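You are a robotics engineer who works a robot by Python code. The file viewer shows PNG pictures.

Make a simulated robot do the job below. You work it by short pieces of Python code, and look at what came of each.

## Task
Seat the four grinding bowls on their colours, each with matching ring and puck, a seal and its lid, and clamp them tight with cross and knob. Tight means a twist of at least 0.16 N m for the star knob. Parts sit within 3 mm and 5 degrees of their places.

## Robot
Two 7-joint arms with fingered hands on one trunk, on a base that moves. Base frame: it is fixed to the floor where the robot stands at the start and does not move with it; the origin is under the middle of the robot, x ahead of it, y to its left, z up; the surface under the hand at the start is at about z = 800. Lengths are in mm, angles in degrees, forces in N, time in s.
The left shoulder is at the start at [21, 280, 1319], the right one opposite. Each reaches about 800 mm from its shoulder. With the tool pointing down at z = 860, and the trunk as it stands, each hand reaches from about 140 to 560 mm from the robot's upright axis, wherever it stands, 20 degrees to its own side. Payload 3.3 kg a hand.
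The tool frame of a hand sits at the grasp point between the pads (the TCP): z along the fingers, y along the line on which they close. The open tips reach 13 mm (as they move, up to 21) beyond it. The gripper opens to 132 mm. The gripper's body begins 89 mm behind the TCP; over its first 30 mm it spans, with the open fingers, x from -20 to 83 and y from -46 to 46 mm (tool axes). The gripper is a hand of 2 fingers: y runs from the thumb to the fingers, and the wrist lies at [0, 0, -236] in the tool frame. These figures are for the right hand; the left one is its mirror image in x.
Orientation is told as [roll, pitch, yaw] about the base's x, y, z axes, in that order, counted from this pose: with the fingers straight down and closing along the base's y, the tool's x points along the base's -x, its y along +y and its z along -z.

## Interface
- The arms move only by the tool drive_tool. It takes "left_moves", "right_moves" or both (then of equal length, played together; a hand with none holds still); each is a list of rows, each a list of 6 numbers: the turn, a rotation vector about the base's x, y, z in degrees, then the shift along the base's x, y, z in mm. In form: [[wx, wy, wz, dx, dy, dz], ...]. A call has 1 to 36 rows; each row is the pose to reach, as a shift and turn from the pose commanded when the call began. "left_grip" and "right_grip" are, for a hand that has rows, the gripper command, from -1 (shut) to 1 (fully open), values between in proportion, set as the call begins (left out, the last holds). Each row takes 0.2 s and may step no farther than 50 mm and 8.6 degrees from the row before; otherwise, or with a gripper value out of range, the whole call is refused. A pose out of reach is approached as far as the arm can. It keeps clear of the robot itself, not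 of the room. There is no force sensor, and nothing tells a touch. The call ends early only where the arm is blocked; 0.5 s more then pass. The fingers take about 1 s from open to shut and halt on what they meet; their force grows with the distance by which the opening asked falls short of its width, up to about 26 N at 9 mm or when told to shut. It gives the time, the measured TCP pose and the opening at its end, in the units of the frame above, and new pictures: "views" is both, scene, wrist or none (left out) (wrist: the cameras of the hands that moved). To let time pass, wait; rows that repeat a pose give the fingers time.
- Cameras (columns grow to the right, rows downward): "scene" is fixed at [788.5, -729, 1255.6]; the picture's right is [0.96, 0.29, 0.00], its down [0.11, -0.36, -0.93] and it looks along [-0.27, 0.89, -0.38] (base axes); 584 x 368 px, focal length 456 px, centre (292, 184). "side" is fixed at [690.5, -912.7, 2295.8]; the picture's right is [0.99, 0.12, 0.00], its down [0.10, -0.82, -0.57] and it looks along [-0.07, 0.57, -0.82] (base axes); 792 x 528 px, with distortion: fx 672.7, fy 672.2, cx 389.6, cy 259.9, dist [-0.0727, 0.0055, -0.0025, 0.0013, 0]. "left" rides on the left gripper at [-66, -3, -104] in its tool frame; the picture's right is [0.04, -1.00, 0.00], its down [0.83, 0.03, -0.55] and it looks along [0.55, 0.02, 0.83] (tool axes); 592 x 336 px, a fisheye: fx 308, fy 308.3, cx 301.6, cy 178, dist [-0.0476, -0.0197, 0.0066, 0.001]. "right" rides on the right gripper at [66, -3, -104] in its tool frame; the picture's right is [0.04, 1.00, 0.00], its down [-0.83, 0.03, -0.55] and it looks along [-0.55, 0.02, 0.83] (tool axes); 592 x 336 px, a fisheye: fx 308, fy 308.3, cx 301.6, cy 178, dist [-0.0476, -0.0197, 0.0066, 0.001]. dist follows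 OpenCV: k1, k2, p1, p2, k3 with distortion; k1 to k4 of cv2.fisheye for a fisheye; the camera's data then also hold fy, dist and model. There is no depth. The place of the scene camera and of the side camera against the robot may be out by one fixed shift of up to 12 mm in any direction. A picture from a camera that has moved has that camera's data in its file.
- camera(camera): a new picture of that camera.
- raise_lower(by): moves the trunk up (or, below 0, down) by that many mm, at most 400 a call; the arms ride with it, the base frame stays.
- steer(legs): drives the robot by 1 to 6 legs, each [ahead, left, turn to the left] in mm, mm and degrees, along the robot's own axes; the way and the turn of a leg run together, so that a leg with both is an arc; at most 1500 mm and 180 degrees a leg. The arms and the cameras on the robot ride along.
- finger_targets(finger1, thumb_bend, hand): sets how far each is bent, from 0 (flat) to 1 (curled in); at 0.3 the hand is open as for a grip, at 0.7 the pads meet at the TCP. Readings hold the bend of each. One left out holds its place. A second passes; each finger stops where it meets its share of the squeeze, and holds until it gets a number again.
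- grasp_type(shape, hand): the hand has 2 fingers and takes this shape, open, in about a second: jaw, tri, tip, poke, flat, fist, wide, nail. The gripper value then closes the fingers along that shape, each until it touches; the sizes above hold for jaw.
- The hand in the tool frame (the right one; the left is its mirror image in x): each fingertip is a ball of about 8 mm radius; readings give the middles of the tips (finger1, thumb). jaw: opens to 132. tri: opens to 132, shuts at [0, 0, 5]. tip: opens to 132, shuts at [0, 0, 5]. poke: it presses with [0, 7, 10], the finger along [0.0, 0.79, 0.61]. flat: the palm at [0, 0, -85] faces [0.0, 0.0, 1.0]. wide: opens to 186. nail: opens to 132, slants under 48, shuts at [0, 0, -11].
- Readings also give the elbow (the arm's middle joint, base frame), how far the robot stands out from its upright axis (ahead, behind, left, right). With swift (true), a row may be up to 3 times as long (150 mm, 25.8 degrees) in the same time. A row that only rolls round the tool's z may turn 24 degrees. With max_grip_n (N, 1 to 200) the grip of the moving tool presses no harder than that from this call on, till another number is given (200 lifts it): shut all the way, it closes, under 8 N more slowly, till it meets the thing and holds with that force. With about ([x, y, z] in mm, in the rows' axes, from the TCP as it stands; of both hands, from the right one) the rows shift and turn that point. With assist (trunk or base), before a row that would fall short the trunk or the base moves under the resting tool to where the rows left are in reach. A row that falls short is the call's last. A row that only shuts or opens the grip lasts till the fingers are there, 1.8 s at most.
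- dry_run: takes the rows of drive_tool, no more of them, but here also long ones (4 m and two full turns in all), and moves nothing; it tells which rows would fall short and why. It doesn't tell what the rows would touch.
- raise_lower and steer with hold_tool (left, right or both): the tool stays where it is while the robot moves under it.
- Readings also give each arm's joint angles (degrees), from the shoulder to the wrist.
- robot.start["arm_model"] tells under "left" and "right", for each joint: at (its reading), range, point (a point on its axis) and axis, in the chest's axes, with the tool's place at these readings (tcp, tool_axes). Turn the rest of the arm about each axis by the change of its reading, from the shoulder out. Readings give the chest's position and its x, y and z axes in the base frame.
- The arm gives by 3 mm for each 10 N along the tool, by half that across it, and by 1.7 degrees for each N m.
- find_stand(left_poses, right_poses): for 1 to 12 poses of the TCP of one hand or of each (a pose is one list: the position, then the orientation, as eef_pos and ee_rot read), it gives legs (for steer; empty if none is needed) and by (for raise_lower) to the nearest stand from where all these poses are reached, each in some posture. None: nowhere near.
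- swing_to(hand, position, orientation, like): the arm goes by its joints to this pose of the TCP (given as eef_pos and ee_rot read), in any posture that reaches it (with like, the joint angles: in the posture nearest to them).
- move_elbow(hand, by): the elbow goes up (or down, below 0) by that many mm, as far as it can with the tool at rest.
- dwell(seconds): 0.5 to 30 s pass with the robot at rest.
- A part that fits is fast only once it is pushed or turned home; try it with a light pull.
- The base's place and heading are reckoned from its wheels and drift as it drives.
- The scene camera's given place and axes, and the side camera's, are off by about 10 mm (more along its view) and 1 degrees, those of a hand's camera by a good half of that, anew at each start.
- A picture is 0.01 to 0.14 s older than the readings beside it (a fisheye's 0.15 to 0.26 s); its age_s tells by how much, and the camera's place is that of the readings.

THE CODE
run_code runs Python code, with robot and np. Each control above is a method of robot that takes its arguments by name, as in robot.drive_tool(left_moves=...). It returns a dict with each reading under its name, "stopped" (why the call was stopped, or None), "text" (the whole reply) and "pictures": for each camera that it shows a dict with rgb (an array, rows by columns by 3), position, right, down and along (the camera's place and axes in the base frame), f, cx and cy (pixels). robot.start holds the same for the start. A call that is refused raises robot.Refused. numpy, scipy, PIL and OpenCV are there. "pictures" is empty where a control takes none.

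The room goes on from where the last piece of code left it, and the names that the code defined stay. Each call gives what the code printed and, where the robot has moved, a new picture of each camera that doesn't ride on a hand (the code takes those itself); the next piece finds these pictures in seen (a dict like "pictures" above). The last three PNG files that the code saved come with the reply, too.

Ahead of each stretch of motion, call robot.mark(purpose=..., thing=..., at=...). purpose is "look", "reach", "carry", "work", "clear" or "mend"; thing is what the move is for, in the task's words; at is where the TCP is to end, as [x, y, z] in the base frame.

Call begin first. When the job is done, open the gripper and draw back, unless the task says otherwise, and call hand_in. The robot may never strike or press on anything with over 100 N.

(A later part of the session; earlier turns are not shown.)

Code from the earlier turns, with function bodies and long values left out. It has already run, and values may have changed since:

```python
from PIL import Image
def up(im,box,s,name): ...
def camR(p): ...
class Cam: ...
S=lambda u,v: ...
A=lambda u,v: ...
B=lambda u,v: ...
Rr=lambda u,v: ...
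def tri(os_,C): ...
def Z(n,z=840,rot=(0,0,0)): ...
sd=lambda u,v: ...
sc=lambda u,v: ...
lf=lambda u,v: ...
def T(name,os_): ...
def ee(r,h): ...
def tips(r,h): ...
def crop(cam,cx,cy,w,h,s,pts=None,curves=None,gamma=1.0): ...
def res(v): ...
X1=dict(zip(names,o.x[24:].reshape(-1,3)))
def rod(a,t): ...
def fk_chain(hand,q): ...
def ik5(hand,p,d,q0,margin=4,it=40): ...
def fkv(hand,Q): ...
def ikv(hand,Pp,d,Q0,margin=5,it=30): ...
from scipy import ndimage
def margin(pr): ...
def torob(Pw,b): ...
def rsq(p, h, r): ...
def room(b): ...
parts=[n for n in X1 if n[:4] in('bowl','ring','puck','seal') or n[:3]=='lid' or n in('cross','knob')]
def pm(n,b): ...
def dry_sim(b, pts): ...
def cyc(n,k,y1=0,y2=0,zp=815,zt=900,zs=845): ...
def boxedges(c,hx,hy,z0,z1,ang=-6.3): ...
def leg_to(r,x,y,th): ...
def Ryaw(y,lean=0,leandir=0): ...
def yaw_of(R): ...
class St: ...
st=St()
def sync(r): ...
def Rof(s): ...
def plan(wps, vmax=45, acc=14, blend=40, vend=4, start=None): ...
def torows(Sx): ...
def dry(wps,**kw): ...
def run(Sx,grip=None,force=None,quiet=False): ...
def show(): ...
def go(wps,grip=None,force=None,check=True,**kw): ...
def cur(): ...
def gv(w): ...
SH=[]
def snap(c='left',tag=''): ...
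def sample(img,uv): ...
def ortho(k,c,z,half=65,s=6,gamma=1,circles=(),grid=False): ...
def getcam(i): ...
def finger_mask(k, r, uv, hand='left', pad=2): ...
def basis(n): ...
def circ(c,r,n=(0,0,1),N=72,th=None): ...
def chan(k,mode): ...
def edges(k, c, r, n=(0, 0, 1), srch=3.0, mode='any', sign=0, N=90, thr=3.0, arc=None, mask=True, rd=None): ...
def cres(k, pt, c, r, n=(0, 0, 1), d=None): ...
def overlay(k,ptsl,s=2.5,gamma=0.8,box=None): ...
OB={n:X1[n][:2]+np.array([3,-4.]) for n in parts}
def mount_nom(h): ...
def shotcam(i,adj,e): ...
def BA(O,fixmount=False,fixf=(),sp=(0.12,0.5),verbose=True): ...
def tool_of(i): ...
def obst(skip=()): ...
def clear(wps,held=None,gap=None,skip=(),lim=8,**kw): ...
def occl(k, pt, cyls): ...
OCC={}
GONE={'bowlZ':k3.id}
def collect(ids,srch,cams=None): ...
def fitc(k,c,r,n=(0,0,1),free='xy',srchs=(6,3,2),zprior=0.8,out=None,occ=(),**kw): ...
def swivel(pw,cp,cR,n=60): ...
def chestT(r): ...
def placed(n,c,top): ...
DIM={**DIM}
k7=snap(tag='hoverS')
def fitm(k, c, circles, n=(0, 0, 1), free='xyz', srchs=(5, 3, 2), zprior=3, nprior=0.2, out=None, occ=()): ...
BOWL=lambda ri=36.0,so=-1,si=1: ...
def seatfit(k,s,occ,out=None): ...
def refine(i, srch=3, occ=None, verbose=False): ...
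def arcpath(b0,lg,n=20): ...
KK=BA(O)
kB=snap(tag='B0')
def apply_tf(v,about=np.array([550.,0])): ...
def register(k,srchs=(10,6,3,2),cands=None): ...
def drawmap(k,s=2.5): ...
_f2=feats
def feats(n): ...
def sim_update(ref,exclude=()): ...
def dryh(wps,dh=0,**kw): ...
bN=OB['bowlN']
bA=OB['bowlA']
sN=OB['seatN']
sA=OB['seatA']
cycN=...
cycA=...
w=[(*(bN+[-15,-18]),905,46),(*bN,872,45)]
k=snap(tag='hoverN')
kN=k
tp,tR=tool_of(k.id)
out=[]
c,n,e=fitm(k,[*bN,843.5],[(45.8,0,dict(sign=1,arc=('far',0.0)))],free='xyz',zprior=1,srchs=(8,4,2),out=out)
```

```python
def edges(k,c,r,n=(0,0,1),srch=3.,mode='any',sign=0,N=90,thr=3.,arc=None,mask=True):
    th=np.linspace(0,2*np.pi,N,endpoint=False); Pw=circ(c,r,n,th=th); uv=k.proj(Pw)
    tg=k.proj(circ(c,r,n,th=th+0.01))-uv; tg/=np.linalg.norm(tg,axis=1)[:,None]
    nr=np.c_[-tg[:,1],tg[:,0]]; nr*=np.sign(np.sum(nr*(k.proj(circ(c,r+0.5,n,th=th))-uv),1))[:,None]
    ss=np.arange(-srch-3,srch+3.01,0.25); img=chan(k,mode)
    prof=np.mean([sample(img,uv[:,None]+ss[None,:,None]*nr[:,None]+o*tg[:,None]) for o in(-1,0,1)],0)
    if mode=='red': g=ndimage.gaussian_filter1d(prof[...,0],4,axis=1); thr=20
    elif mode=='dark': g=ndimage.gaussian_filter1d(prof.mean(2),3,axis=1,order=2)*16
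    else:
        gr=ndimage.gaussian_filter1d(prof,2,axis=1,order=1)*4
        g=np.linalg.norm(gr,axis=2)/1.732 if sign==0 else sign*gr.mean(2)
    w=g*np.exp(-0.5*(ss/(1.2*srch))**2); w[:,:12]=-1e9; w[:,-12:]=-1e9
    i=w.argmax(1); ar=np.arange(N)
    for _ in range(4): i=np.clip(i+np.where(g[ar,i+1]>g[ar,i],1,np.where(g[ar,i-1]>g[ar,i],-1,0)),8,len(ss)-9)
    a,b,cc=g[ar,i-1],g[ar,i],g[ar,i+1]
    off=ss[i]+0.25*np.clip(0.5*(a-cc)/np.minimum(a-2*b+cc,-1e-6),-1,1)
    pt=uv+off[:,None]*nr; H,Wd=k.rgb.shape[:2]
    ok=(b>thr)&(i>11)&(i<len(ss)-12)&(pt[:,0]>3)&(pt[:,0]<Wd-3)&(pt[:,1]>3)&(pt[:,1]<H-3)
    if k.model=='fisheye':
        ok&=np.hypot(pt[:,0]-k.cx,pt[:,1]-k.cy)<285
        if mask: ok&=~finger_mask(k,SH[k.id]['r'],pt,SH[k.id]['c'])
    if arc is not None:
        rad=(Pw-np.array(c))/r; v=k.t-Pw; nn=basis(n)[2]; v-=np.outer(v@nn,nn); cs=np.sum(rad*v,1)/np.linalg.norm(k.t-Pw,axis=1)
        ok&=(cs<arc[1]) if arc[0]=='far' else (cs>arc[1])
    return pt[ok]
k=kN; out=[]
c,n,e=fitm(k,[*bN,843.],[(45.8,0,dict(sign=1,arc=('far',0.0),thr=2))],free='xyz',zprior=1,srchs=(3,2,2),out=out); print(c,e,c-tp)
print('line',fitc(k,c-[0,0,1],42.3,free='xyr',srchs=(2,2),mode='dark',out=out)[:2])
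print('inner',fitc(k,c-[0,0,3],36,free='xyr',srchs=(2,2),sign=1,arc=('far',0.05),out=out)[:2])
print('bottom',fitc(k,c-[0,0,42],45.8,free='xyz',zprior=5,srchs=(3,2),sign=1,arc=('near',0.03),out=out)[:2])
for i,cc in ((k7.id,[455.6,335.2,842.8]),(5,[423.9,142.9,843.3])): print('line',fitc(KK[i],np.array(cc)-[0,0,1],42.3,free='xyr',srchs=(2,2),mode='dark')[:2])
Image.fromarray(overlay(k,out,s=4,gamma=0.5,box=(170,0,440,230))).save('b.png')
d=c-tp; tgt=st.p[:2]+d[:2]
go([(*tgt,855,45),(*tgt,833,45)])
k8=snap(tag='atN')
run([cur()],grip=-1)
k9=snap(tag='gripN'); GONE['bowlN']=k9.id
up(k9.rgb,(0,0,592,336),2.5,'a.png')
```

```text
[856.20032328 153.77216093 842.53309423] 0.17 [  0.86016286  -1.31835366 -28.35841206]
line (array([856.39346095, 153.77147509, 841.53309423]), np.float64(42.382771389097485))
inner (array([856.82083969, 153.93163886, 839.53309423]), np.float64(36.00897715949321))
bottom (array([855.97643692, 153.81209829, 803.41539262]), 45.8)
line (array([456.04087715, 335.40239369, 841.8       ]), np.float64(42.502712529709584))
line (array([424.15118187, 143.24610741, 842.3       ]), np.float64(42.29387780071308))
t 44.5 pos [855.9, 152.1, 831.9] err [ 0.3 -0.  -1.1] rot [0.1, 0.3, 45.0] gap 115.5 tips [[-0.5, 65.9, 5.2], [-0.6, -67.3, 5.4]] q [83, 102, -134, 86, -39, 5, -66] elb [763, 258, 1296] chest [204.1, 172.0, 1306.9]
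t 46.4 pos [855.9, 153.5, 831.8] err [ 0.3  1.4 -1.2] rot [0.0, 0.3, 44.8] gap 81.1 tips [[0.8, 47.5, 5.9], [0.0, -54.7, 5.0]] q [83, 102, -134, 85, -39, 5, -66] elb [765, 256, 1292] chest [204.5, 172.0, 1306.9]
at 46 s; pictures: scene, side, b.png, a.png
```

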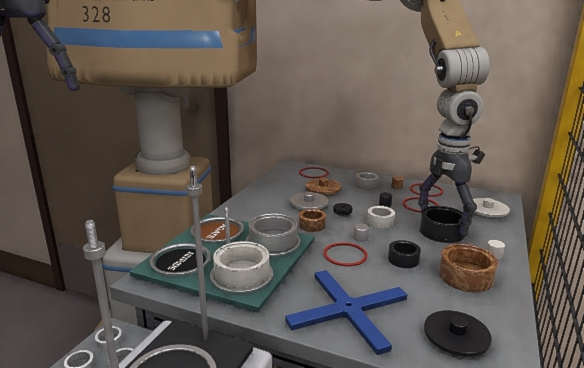

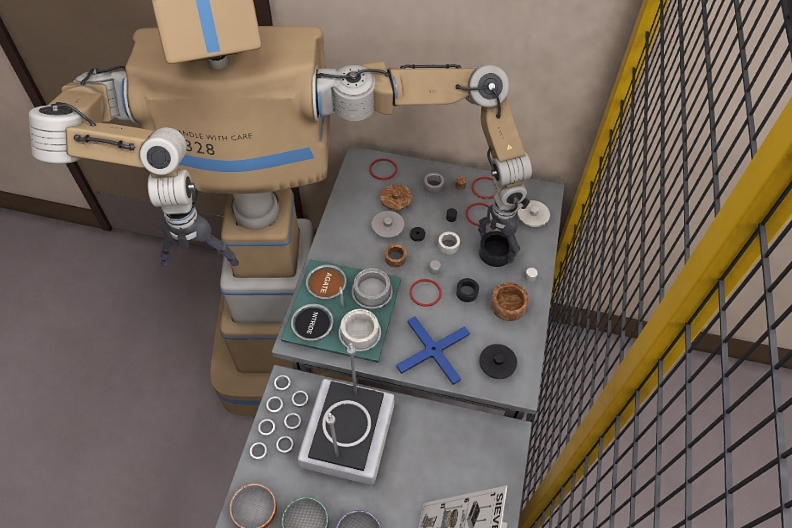

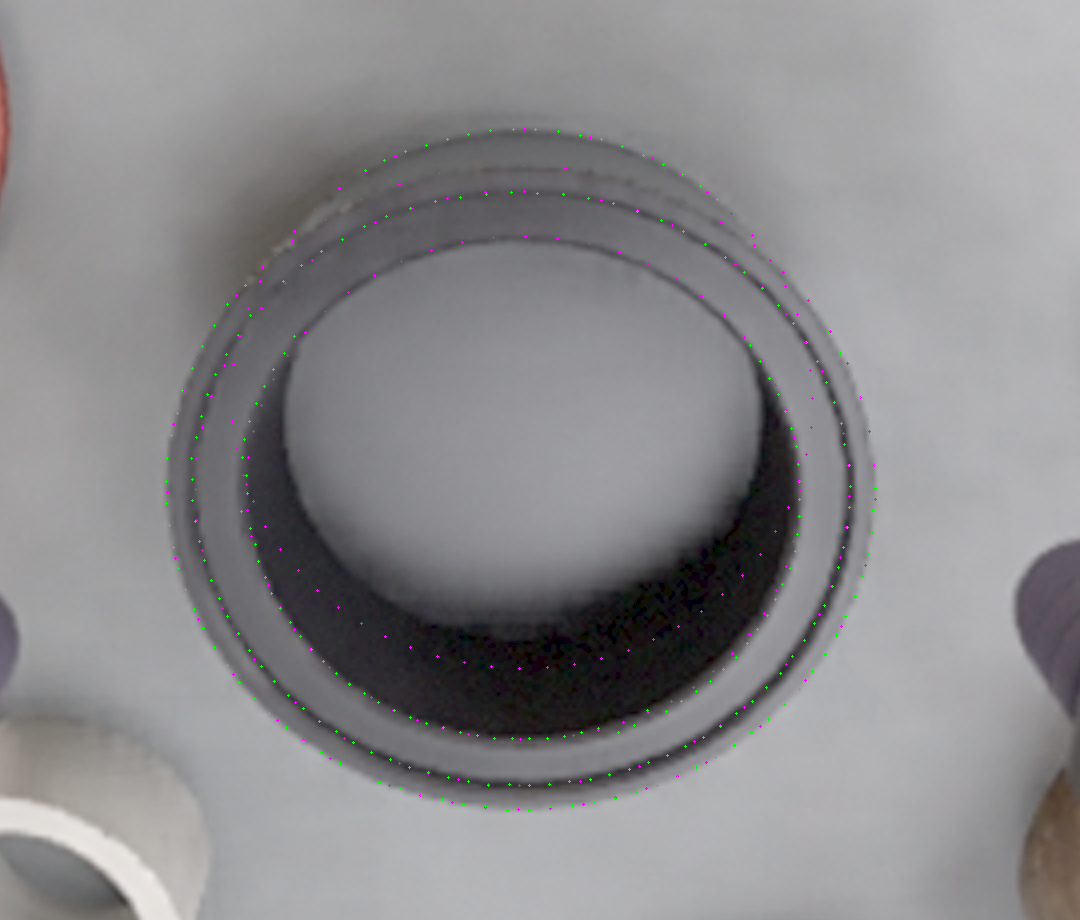

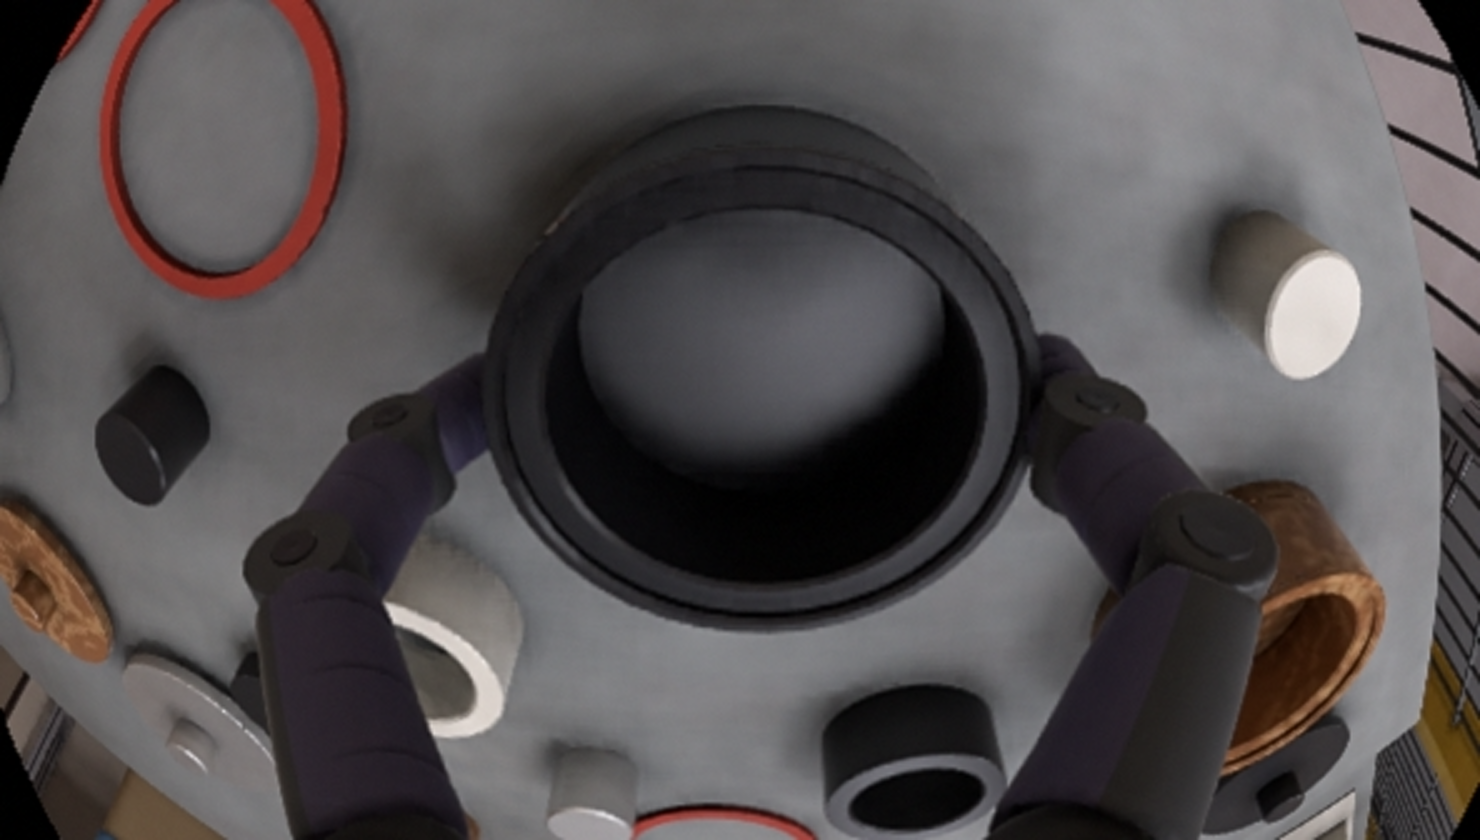

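```python
def bowlfit(k,c0,kind,free='xyz',out=None,srchs=(4,2,2),occ=(),zprior=3):
    so={'N':1,'Z':-1,'S':-1,'A':0}[kind]
    cs=[(42.4,-1,dict(mode='dark',thr=1.5)),(45.8,0,dict(sign=so,arc=('far',0.0),thr=2)),({'Z':35.6,'S':36.3}.get(kind,36.0),-3,dict(sign=1,arc=('far',-0.05)))]
    return fitm(k,c0,cs,free=free,srchs=srchs,out=out,occ=occ,zprior=zprior)
def midtips(i):
    tp,tR=tool_of(i); t=np.mean(SH[i]['r']['left_fingertips'],0); return tp+tR@np.array([0,t[1],0])
tp,tR=tool_of(k9.id); c,n,e=bowlfit(k9,midtips(k9.id)+[0,0,11],'N'); off=c-tp; print(off,e)
del OB['bowlN']
t=sN-off[:2]
w=[(*st.p[:2],893,45),(690,-70,925,45),(500,-145,948,45),(*(t+[6,-3]),935,45),(*t,860,45)]
print(clear(w,held=(46,33)))
robot.mark(purpose='carry',thing='nitride grinding bowl',at=[*t,848])
go(w,vmax=40,acc=10,blend=[30,60,40,35])
def overseat(s,kind,off,tag):
    k=snap(tag=tag); tp,_=tool_of(k.id); c0=tp+off
    occ=[(c0[:2],48,c0[2]-42,c0[2]+1)]+[(OB[n],48,826,861) for n in OB if n.startswith('bowl') and n.endswith('_p')]
    k=refine(k.id,occ=occ,verbose=True); out=[]
    cb,nb,e=bowlfit(k,k.tp+off,kind,free='xyzn',out=out); cs=seatfit(k,s,occ,out)[0]
    dl=cs-(cb-42*nb); print('tp',k.tp.round(1),'bowl',cb.round(2),nb.round(3),e,'seat',cs.round(2),'delta',dl.round(2))
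    cb2,_,e=bowlfit(k,cb,kind,free='xyz'); print('level fit',cb2.round(2),e,(cs-cb2).round(2))
    Image.fromarray(overlay(k,out,s=4,gamma=0.6,box=(170,0,440,270))).save('a.png'); return k,cb,nb,cs
k,cb,nb,cs=overseat('N','N',off,'overSeatN')
```

```text
[ 2.49260998 -3.32026518 10.95619186] 0.59
CLEARANCE {'seatN': np.float64(-3.0)}
False
t 52.0 pos [398.0, -119.7, 861.1] err [ 0.2 -0.5  1.1] rot [0.0, 0.2, 44.9] gap 80.5 tips [[0.8, 47.5, 5.9], [0.0, -54.3, 5.6]] q [83, 17, -115, 104, -64, -14, 34] elb [575, -89, 1260] chest [203.0, 168.7, 1307.5]
refine [ 0.17  0.05 -0.02  1.05  0.76 -0.19] [('seatA', 'disc', 32), ('seatA', 'seatO', 35), ('seatN', 'seatO', 35), ('seatZ', 'seatO', 20)]
tp [ 399.1 -119.8  861.4] bowl [ 400.21 -123.72  871.58] [-0.009 -0.002  1.   ] 0.55 seat [ 400.06 -122.46  823.39] delta [-0.55  1.18 -6.19]
level fit [ 400.17 -123.76  871.21] 0.61 [ -0.11   1.3  -47.83]
at 52 s; pictures: scene, side, a.png
```

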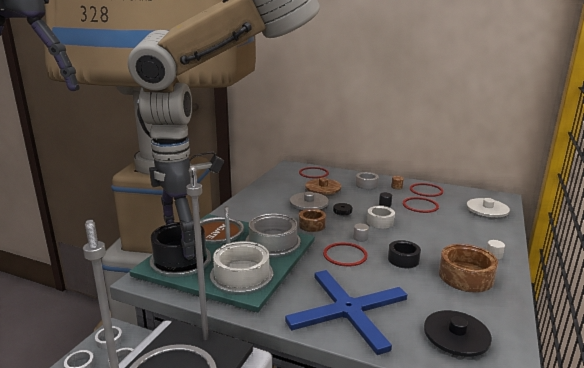

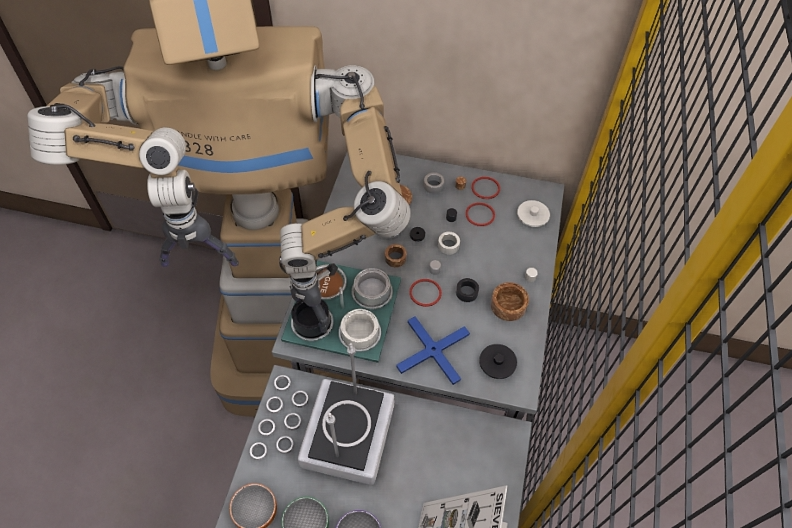

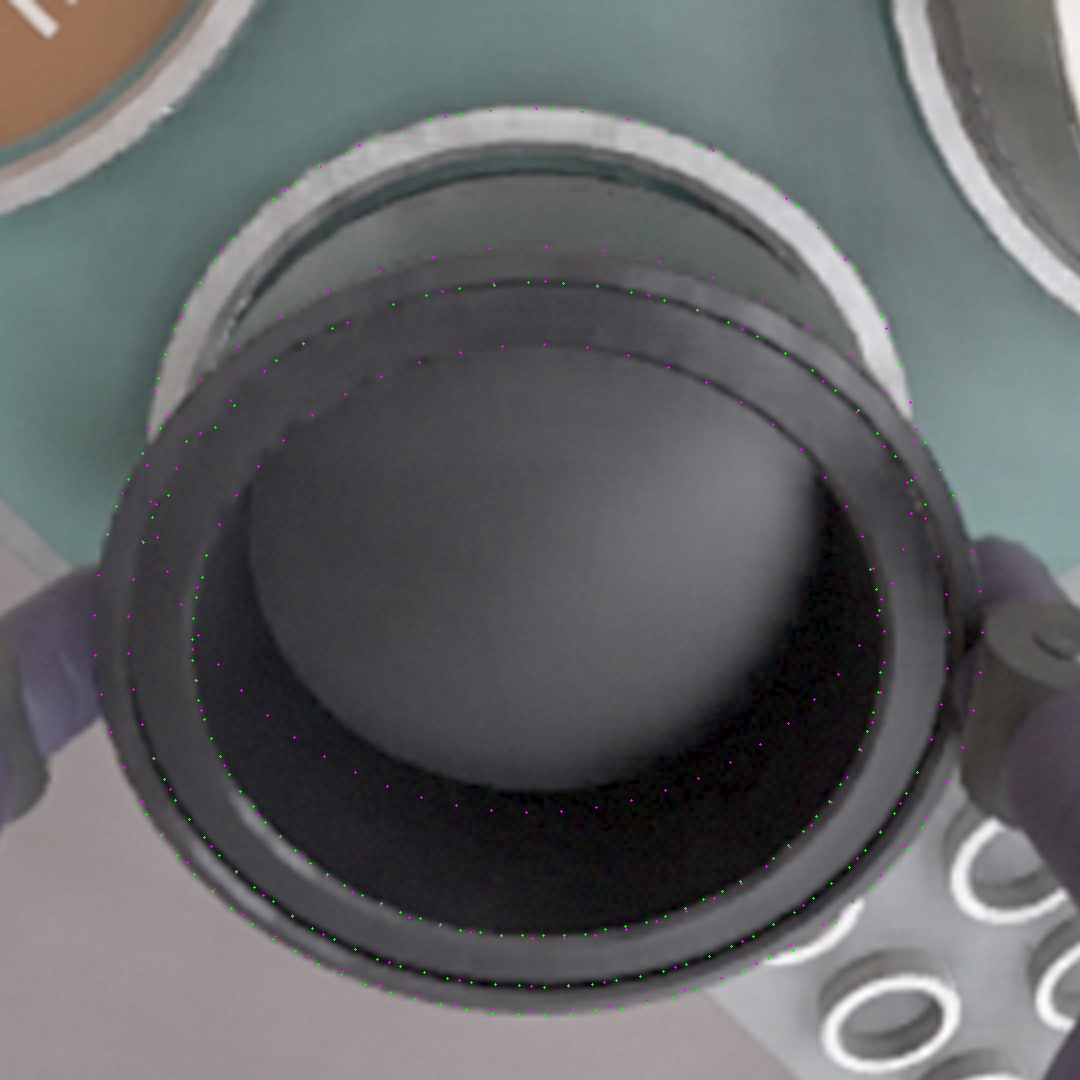

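```python
t=st.p[:2]+np.array([-0.3,1.2]); off=cb-k.tp
go([(*t,857,45),(*t,847.3,45)],vmax=6,acc=4,vend=2)
k,cb,nb,cs=overseat('N','N',off,'seatedN')
```

```text
t 53.1 pos [397.0, -117.3, 847.4] err [-0.5  0.7  0.1] rot [0.0, 0.1, 44.9] gap 80.5 tips [[0.8, 47.5, 5.9], [0.0, -54.3, 5.6]] q [81, 17, -116, 102, -63, -15, 32] elb [572, -91, 1249] chest [202.9, 168.7, 1307.5]
refine [ 0.14  0.09  0.03  1.26  0.   -0.6 ] [('seatA', 'disc', 33), ('seatA', 'seatO', 35), ('seatN', 'seatO', 36), ('seatZ', 'seatO', 20)]
tp [ 398.6 -117.8  847.8] bowl [ 399.77 -121.87  858.09] [-0.01  -0.007  1.   ] 0.54 seat [ 400.04 -122.47  823.39] delta [-0.14 -0.88  7.3 ]
level fit [ 399.62 -121.89  857.57] 0.58 [  0.43  -0.58 -34.18]
at 53 s; pictures: scene, side, a.png
```

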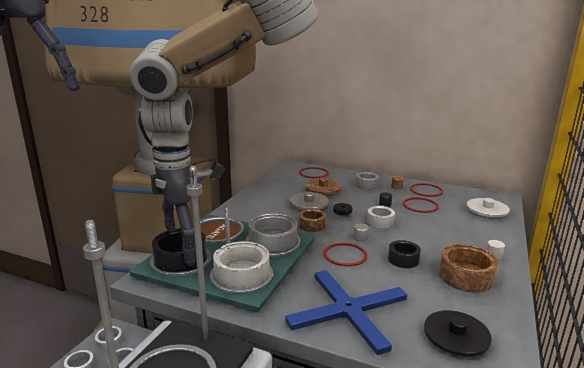

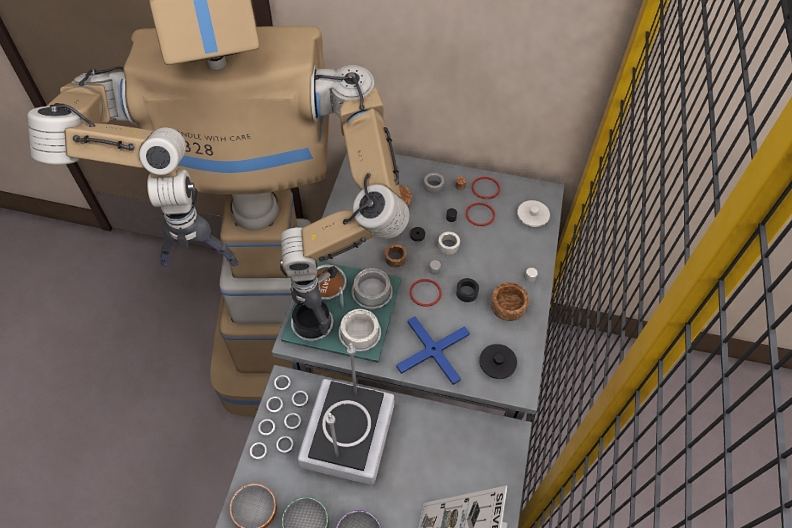

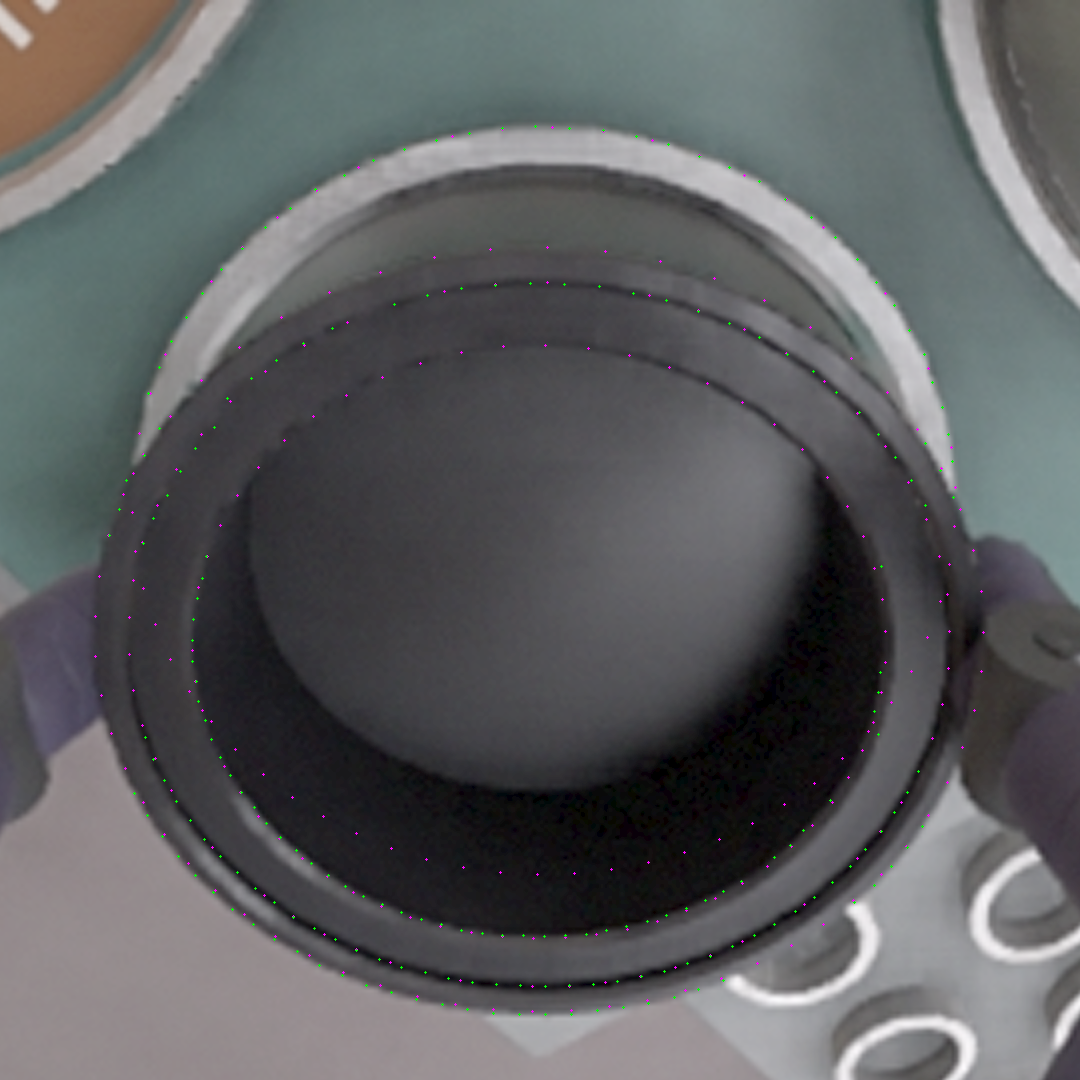

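```python
DIM['seat']=(54,826)
def safego(w,held=None,gap=None,skip=(),lim=6,**kw):
    pk={a:b for a,b in kw.items() if a in('blend','acc','vmax','vend')}
    if not clear(w,held=held,gap=gap,skip=skip,lim=lim,**pk): raise RuntimeError('clearance')
    return go(w,**kw)
robot.mark(purpose='clear',thing='nitride grinding bowl',at=[*st.p[:2],940])
run([cur()+[0,0,-0.5,0,0,0]],grip=gv(114))
placed('bowlN',[399.9,-122.0],859)
robot.mark(purpose='reach',thing='agate grinding bowl',at=[*bA,832])
w=[(*st.p[:2],945,45),(640,-110,950,85),(*(bA+[-18,-6]),905,124),(*bA,872,127)]
safego(w,gap=114,skip=['bowlN_p','seatN'],blend=[45,80,25])
k=snap(tag='hoverA'); kA=k
Image.fromarray(drawmap(k)).save('a.png')
tp,tR=tool_of(k.id); out=[]
c,n,e=bowlfit(k,[*bA,843.],'A',out=out,zprior=1); print(c,e,c-tp)
Image.fromarray(overlay(k,out,s=4,gamma=0.7,box=(170,0,440,230))).save('b.png')
```

```text
t 54.4 pos [395.6, -117.7, 847.1] err [-1.9  0.3  0.3] rot [0.0, 0.2, 44.9] gap 114.4 tips [[-0.3, 65.3, 4.7], [-0.6, -66.6, 5.2]] q [81, 17, -116, 102, -63, -15, 32] elb [572, -91, 1249] chest [202.8, 169.0, 1307.6]
t 58.4 pos [893.7, -11.6, 871.1] err [ 0.4  0.7 -0.9] rot [-0.1, 0.1, 126.9] gap 114.8 tips [[-0.3, 65.3, 4.7], [-0.6, -66.6, 5.2]] q [82, 76, -121, 59, -55, 16, 20] elb [767, 122, 1279] chest [204.7, 170.7, 1305.0]
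[892.50491979 -14.62416827 842.79132657] 0.57 [ -1.74416073  -3.06837649 -27.75698888]
at 58 s; pictures: scene, side, a.png, b.png
```

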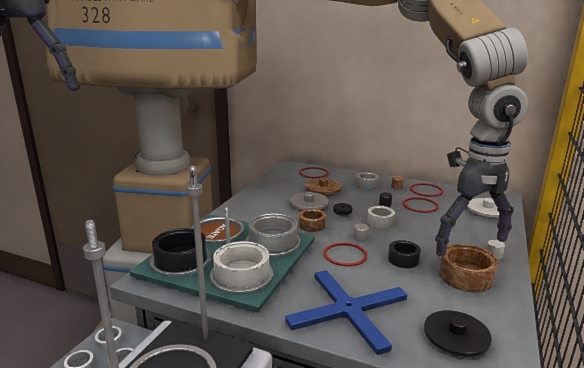

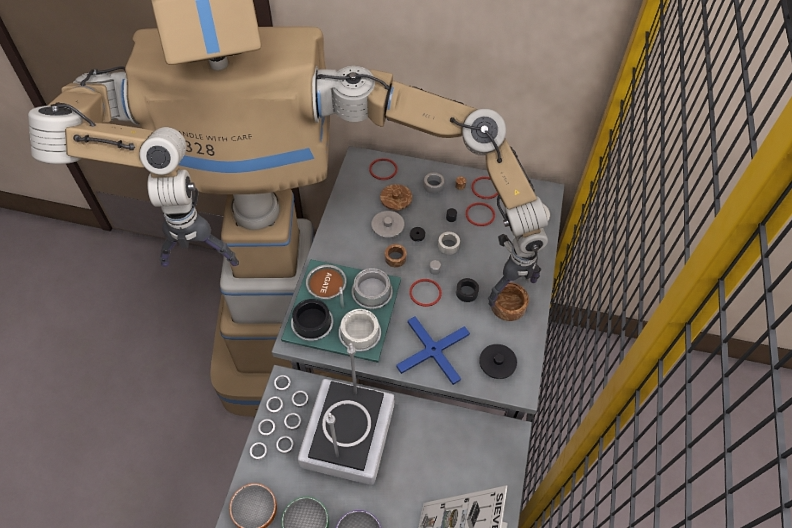

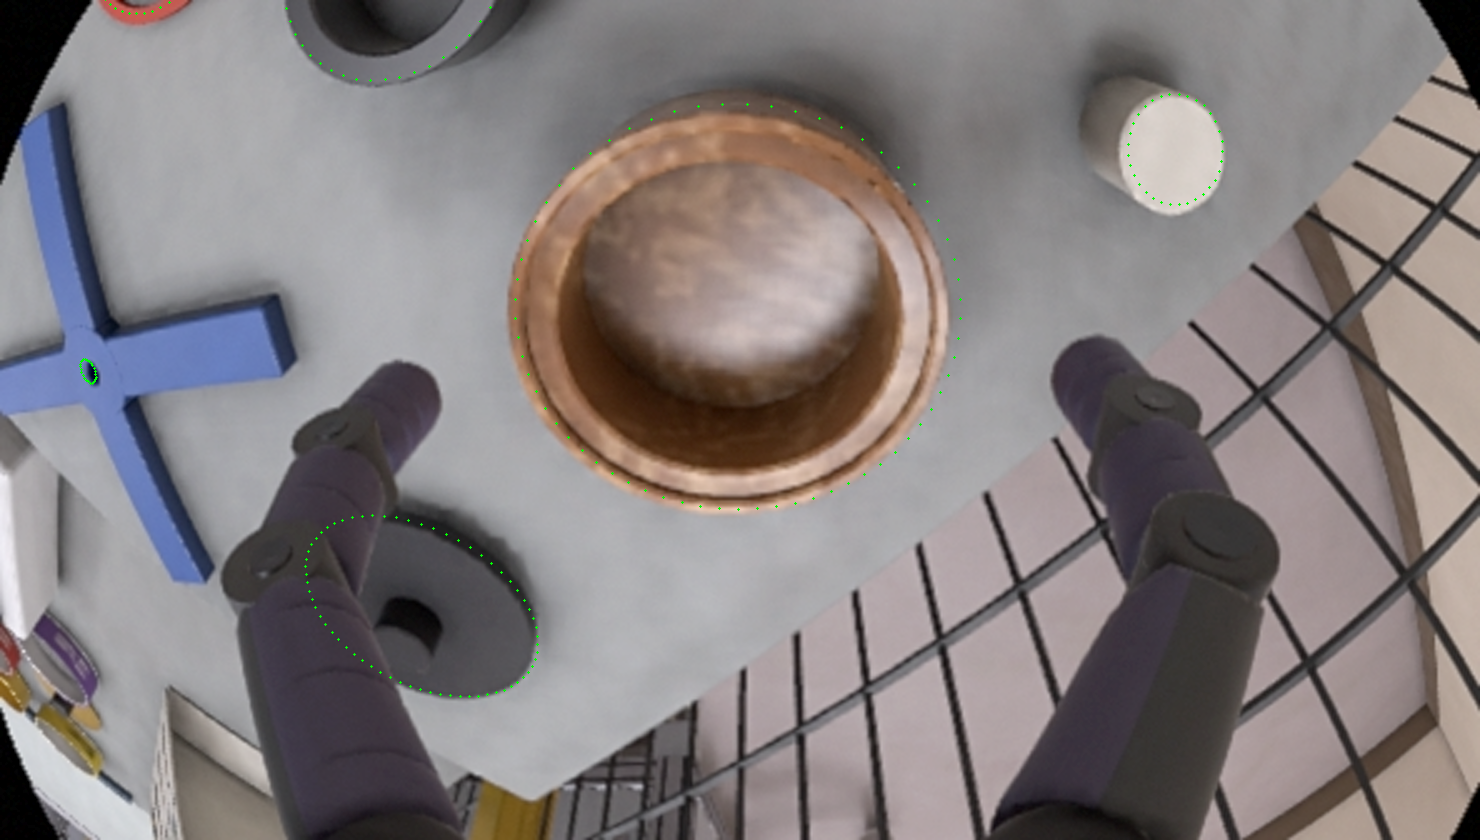

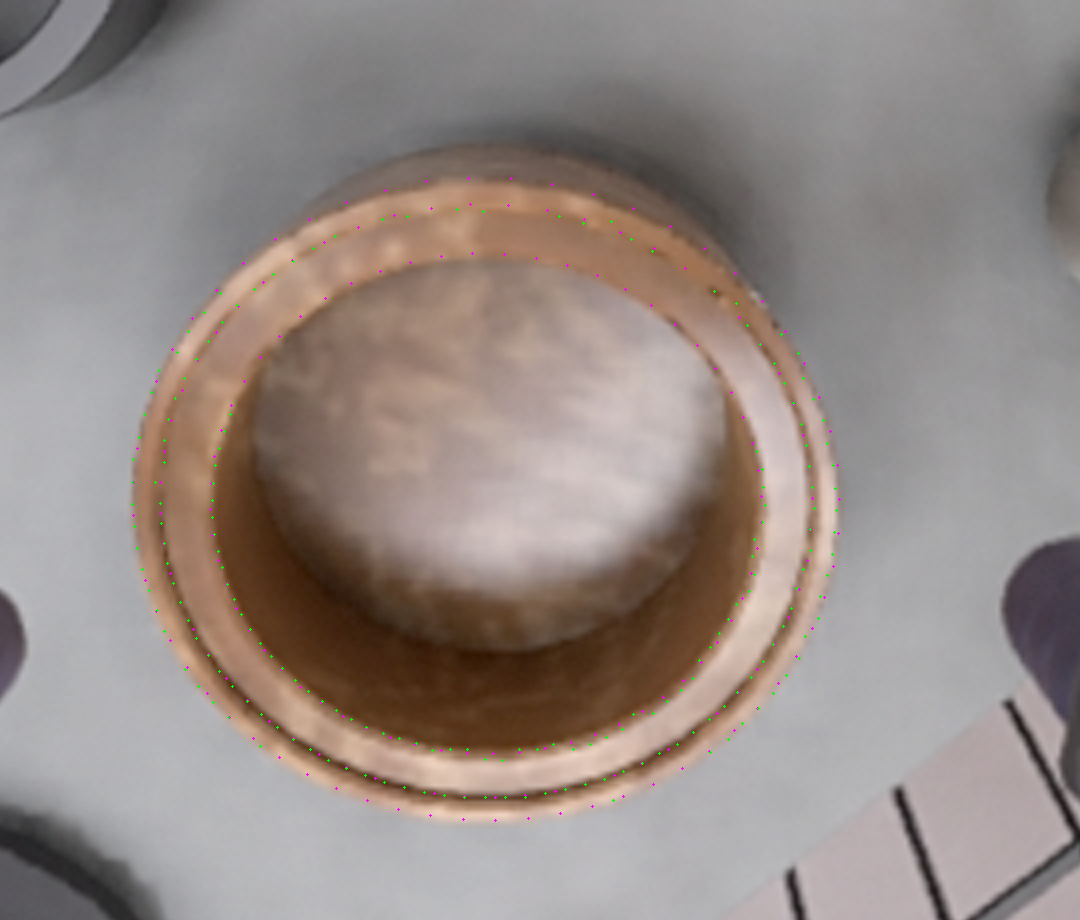

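```python
d=c-tp; tgt=st.p[:2]+d[:2]+1.0*tR[:2,1]
go([(*tgt,855,127),(*tgt,833,127)])
k8=snap(tag='atA')
run([cur()],grip=-1)
k9=snap(tag='gripA'); GONE['bowlA']=k9.id
tp,tR=tool_of(k9.id); c,n,e=bowlfit(k9,midtips(k9.id)+[0,0,11],'A'); off=c-tp; print(off,e)
assert 78<st.r['left_finger_gap']<90
del OB['bowlA']
t=sA-off[:2]
w=[(*st.p[:2],890,127),(690,-5,908,127),(*(t+[0,6]),908,127),(*t,860,127)]
robot.mark(purpose='carry',thing='agate grinding bowl',at=[*t,848])
safego(w,held=(46,33),skip=['seatA'],vmax=40,acc=10,blend=[30,60,25])
k,cb,nb,cs=overseat('A','A',off,'overSeatA')
```

```text
t 60.5 pos [892.3, -13.9, 833.4] err [1.5 2.  0.4] rot [-0.2, 0.2, 126.8] gap 114.8 tips [[-0.3, 65.3, 4.7], [-0.6, -66.6, 5.2]] q [73, 71, -120, 55, -47, 20, 24] elb [759, 107, 1257] chest [204.6, 170.5, 1305.0]
t 62.6 pos [892.5, -14.4, 833.3] err [1.7 1.5 0.3] rot [-0.1, 0.2, 126.9] gap 81.6 tips [[0.3, 48.0, 5.1], [-0.4, -53.3, 4.7]] q [73, 71, -120, 54, -47, 20, 24] elb [759, 105, 1257] chest [204.6, 170.5, 1305.0]
[1.66239326 1.35975714 8.53734099] 0.53
t 66.9 pos [414.5, -1.9, 863.3] err [-0.9 -0.6  3.3] rot [-0.2, 0.2, 126.8] gap 80.7 tips [[0.3, 48.0, 5.1], [0.5, -51.6, 4.8]] q [80, 19, -122, 130, -69, -30, 139] elb [580, -84, 1239] chest [202.4, 170.3, 1305.9]
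refine [-0.02 -0.07  0.12  1.09  0.18  0.51] [('seal1', 'seal', 45), ('ringA', 'ringO', 49), ('ringA', 'ringI', 90), ('seatA', 'seatO', 33), ('seatZ', 'seatO', 37)]
tp [ 4.161e+02 -4.000e-01  8.642e+02] bowl [4.1744e+02 8.6000e-01 8.7188e+02] [-0.015  0.011  1.   ] 0.51 seat [4.1715e+02 5.0000e-02 8.2339e+02] delta [-0.89 -0.36 -6.5 ]
level fit [417.59   0.97 872.44] 0.56 [ -0.44  -0.93 -49.05]
at 67 s; pictures: scene, side, a.png
```

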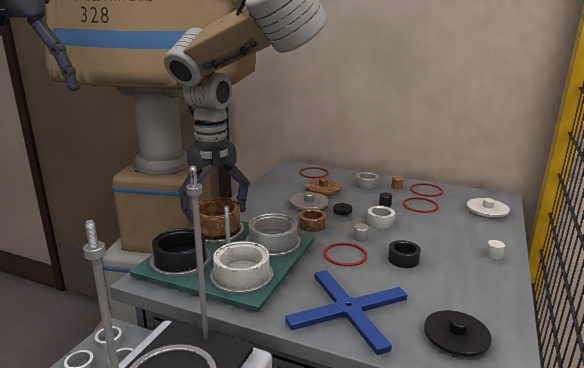

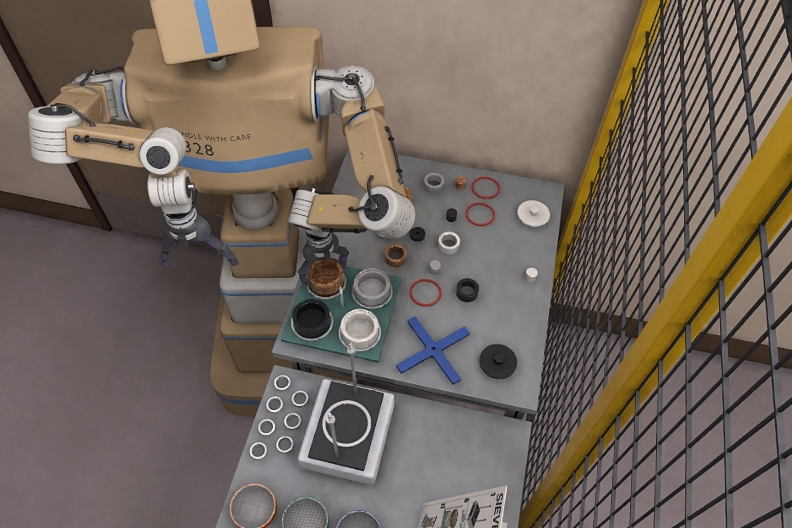

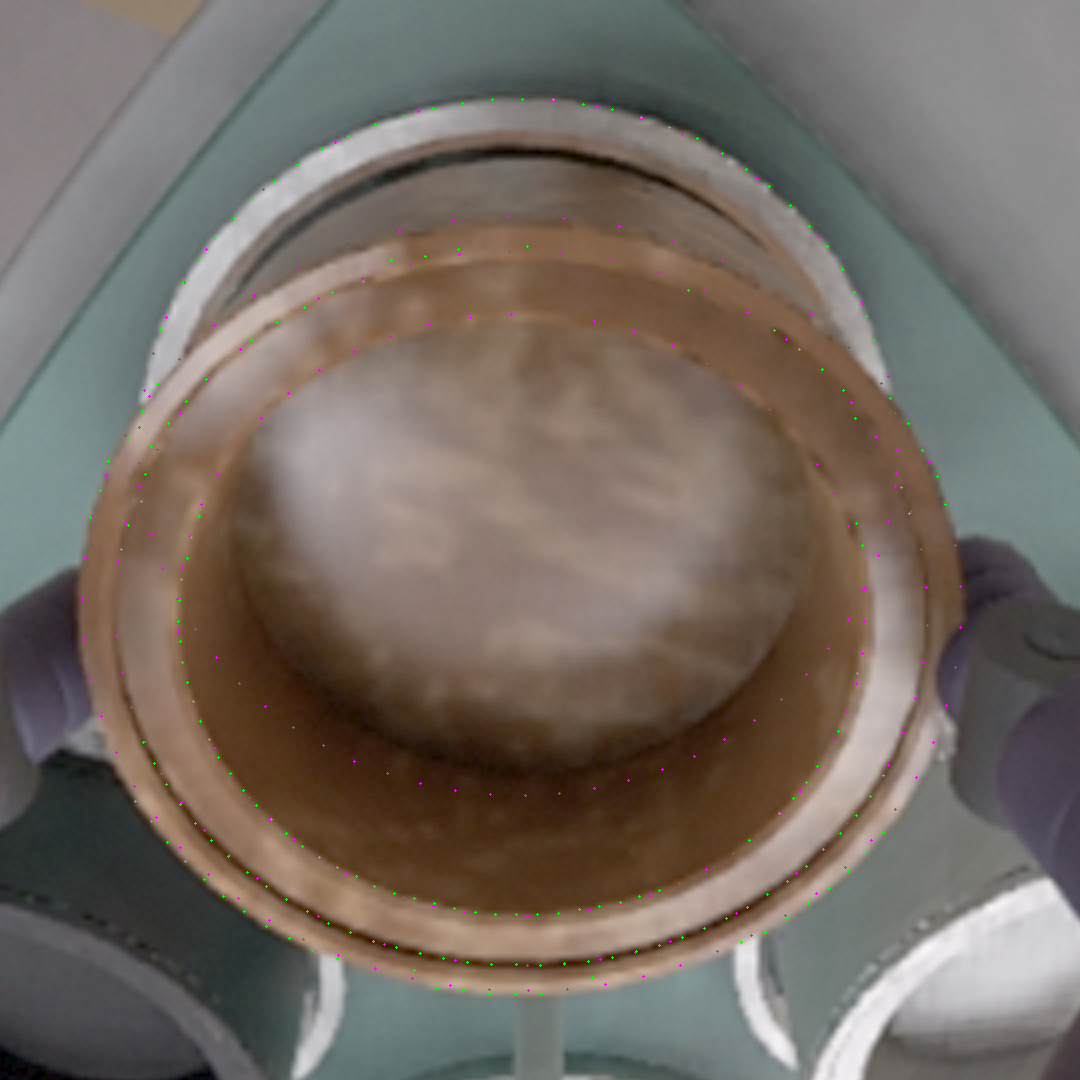

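```python
t=st.p[:2]+np.array([-0.7,-0.6]); off=cb-k.tp
go([(*t,856,127),(*t,845.5,127)],vmax=6,acc=4,vend=2)
k,cb,nb,cs=overseat('A','A',off,'seatedA')
```

```text
t 67.8 pos [413.3, -0.7, 850.6] err [-1.4  1.2  5.1] rot [0.0, 0.2, 126.8] gap 79.6 tips [[0.3, 48.0, 5.1], [0.0, -53.2, 5.0]] q [78, 19, -123, 127, -67, -32, 136] elb [580, -77, 1231] chest [202.0, 171.1, 1307.3]
refine [ 0.05 -0.21  0.17  1.89 -1.07  1.17] [('seal1', 'seal', 49), ('ringA', 'ringO', 30), ('ringA', 'ringI', 90), ('seatA', 'seatO', 31), ('seatN', 'seatO', 14), ('seatS', 'seatO', 15), ('seatZ', 'seatO', 35)]
tp [414.3  -2.2 851.9] bowl [ 4.1571e+02 -2.4000e-01  8.6000e+02] [-0.04   0.049  0.998] 0.54 seat [4.1725e+02 8.0000e-02 8.2339e+02] delta [-0.15  2.38  5.3 ]
level fit [ 4.1536e+02 -4.1000e-01  8.6212e+02] 1.1 [  1.89   0.49 -38.73]
at 68 s; pictures: scene, side, a.png
```

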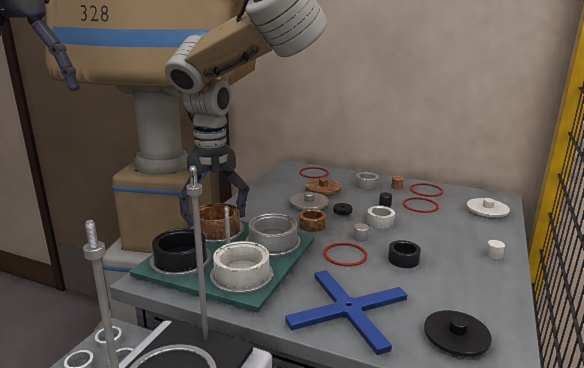

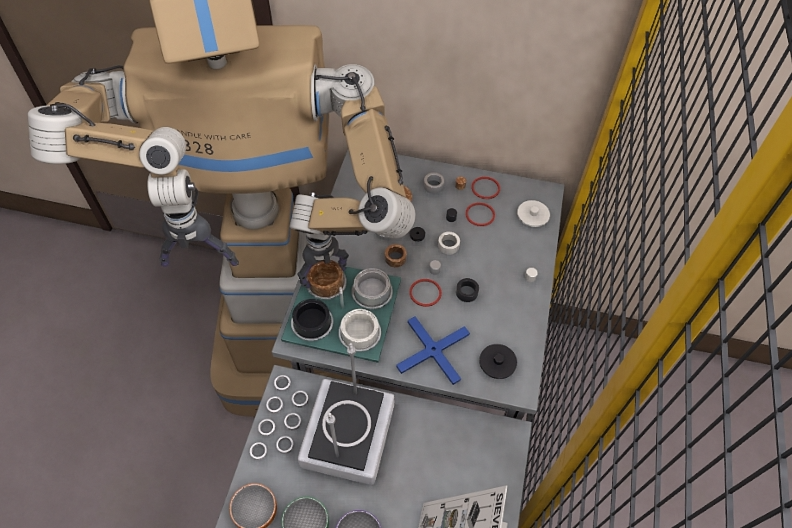

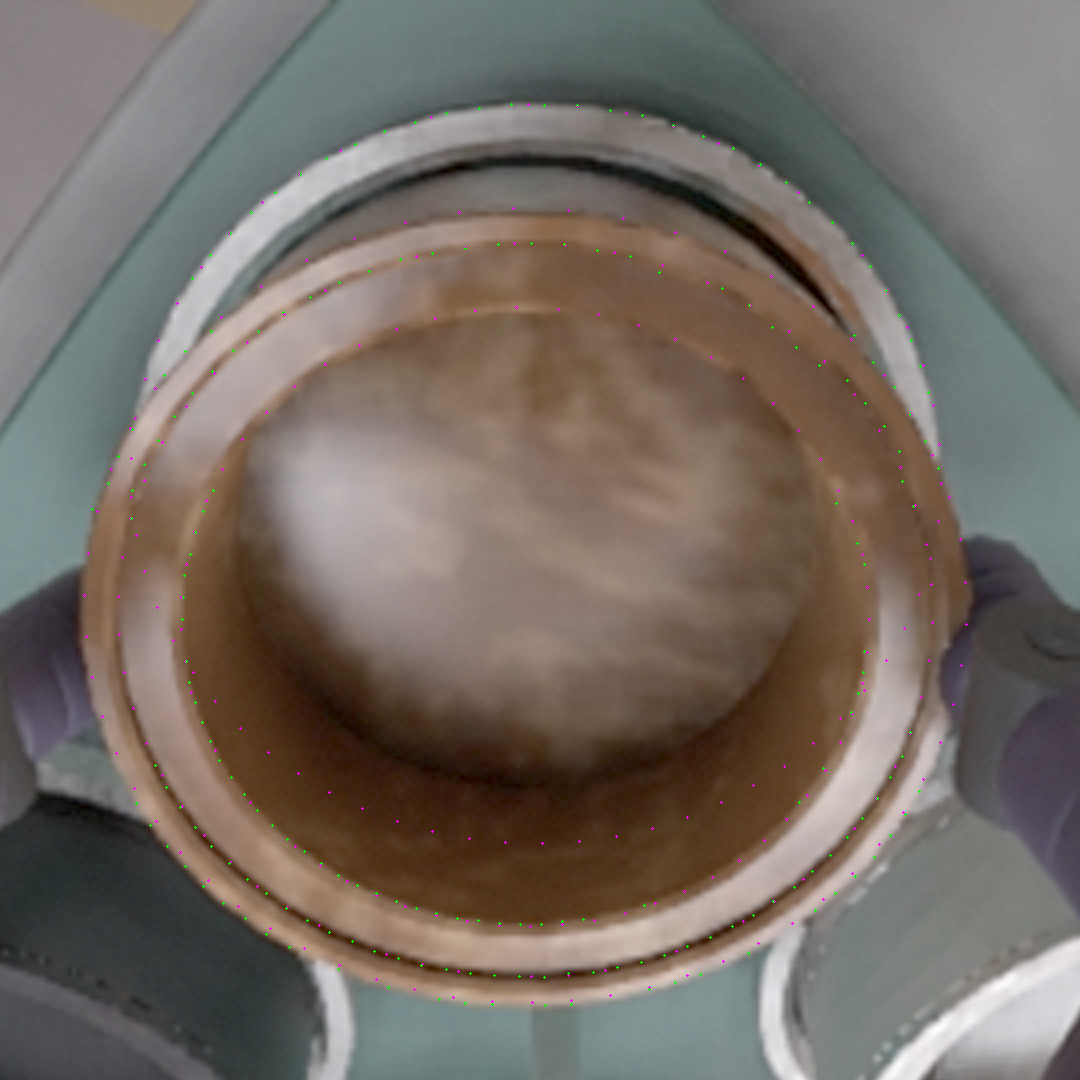

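```python
robot.mark(purpose='mend',thing='agate grinding bowl',at=[*(st.p[:2]+[0.6,1.9]),846])
t=st.p[:2]+np.array([0.6,1.9]); off=cb-k.tp
run([[*(st.p[:2]+[0.3,1]),848,127,0,0],[*t,848,127,0,0],[*t,846.5,127,0,0],[*t,845,127,0,0]])
k,cb,nb,cs=overseat('A','A',off,'seatedA2')
```

```text
t 68.8 pos [414.4, -0.5, 849.7] err [-0.9 -0.5  4.7] rot [-0.1, 0.2, 126.8] gap 79.7 tips [[0.3, 48.0, 5.1], [0.0, -53.2, 5.0]] q [77, 19, -123, 127, -67, -32, 136] elb [580, -78, 1230] chest [202.2, 170.4, 1307.9]
refine [-0.14 -0.03  0.31  2.3  -0.85  0.8 ] [('seal1', 'seal', 49), ('ringA', 'ringO', 30), ('ringA', 'ringI', 90), ('seatA', 'seatO', 29), ('seatN', 'seatO', 16), ('seatS', 'seatO', 15), ('seatZ', 'seatO', 34)]
tp [415.4  -1.  848.8] bowl [4.1698e+02 3.5000e-01 8.5688e+02] [-0.015  0.01   1.   ] 0.51 seat [4.1735e+02 1.3000e-01 8.2339e+02] delta [-0.28  0.19  8.5 ]
level fit [ 4.1763e+02 -3.7000e-01  8.5664e+02] 0.57 [ -0.28   0.51 -33.25]
at 69 s; pictures: scene, side, a.png
```

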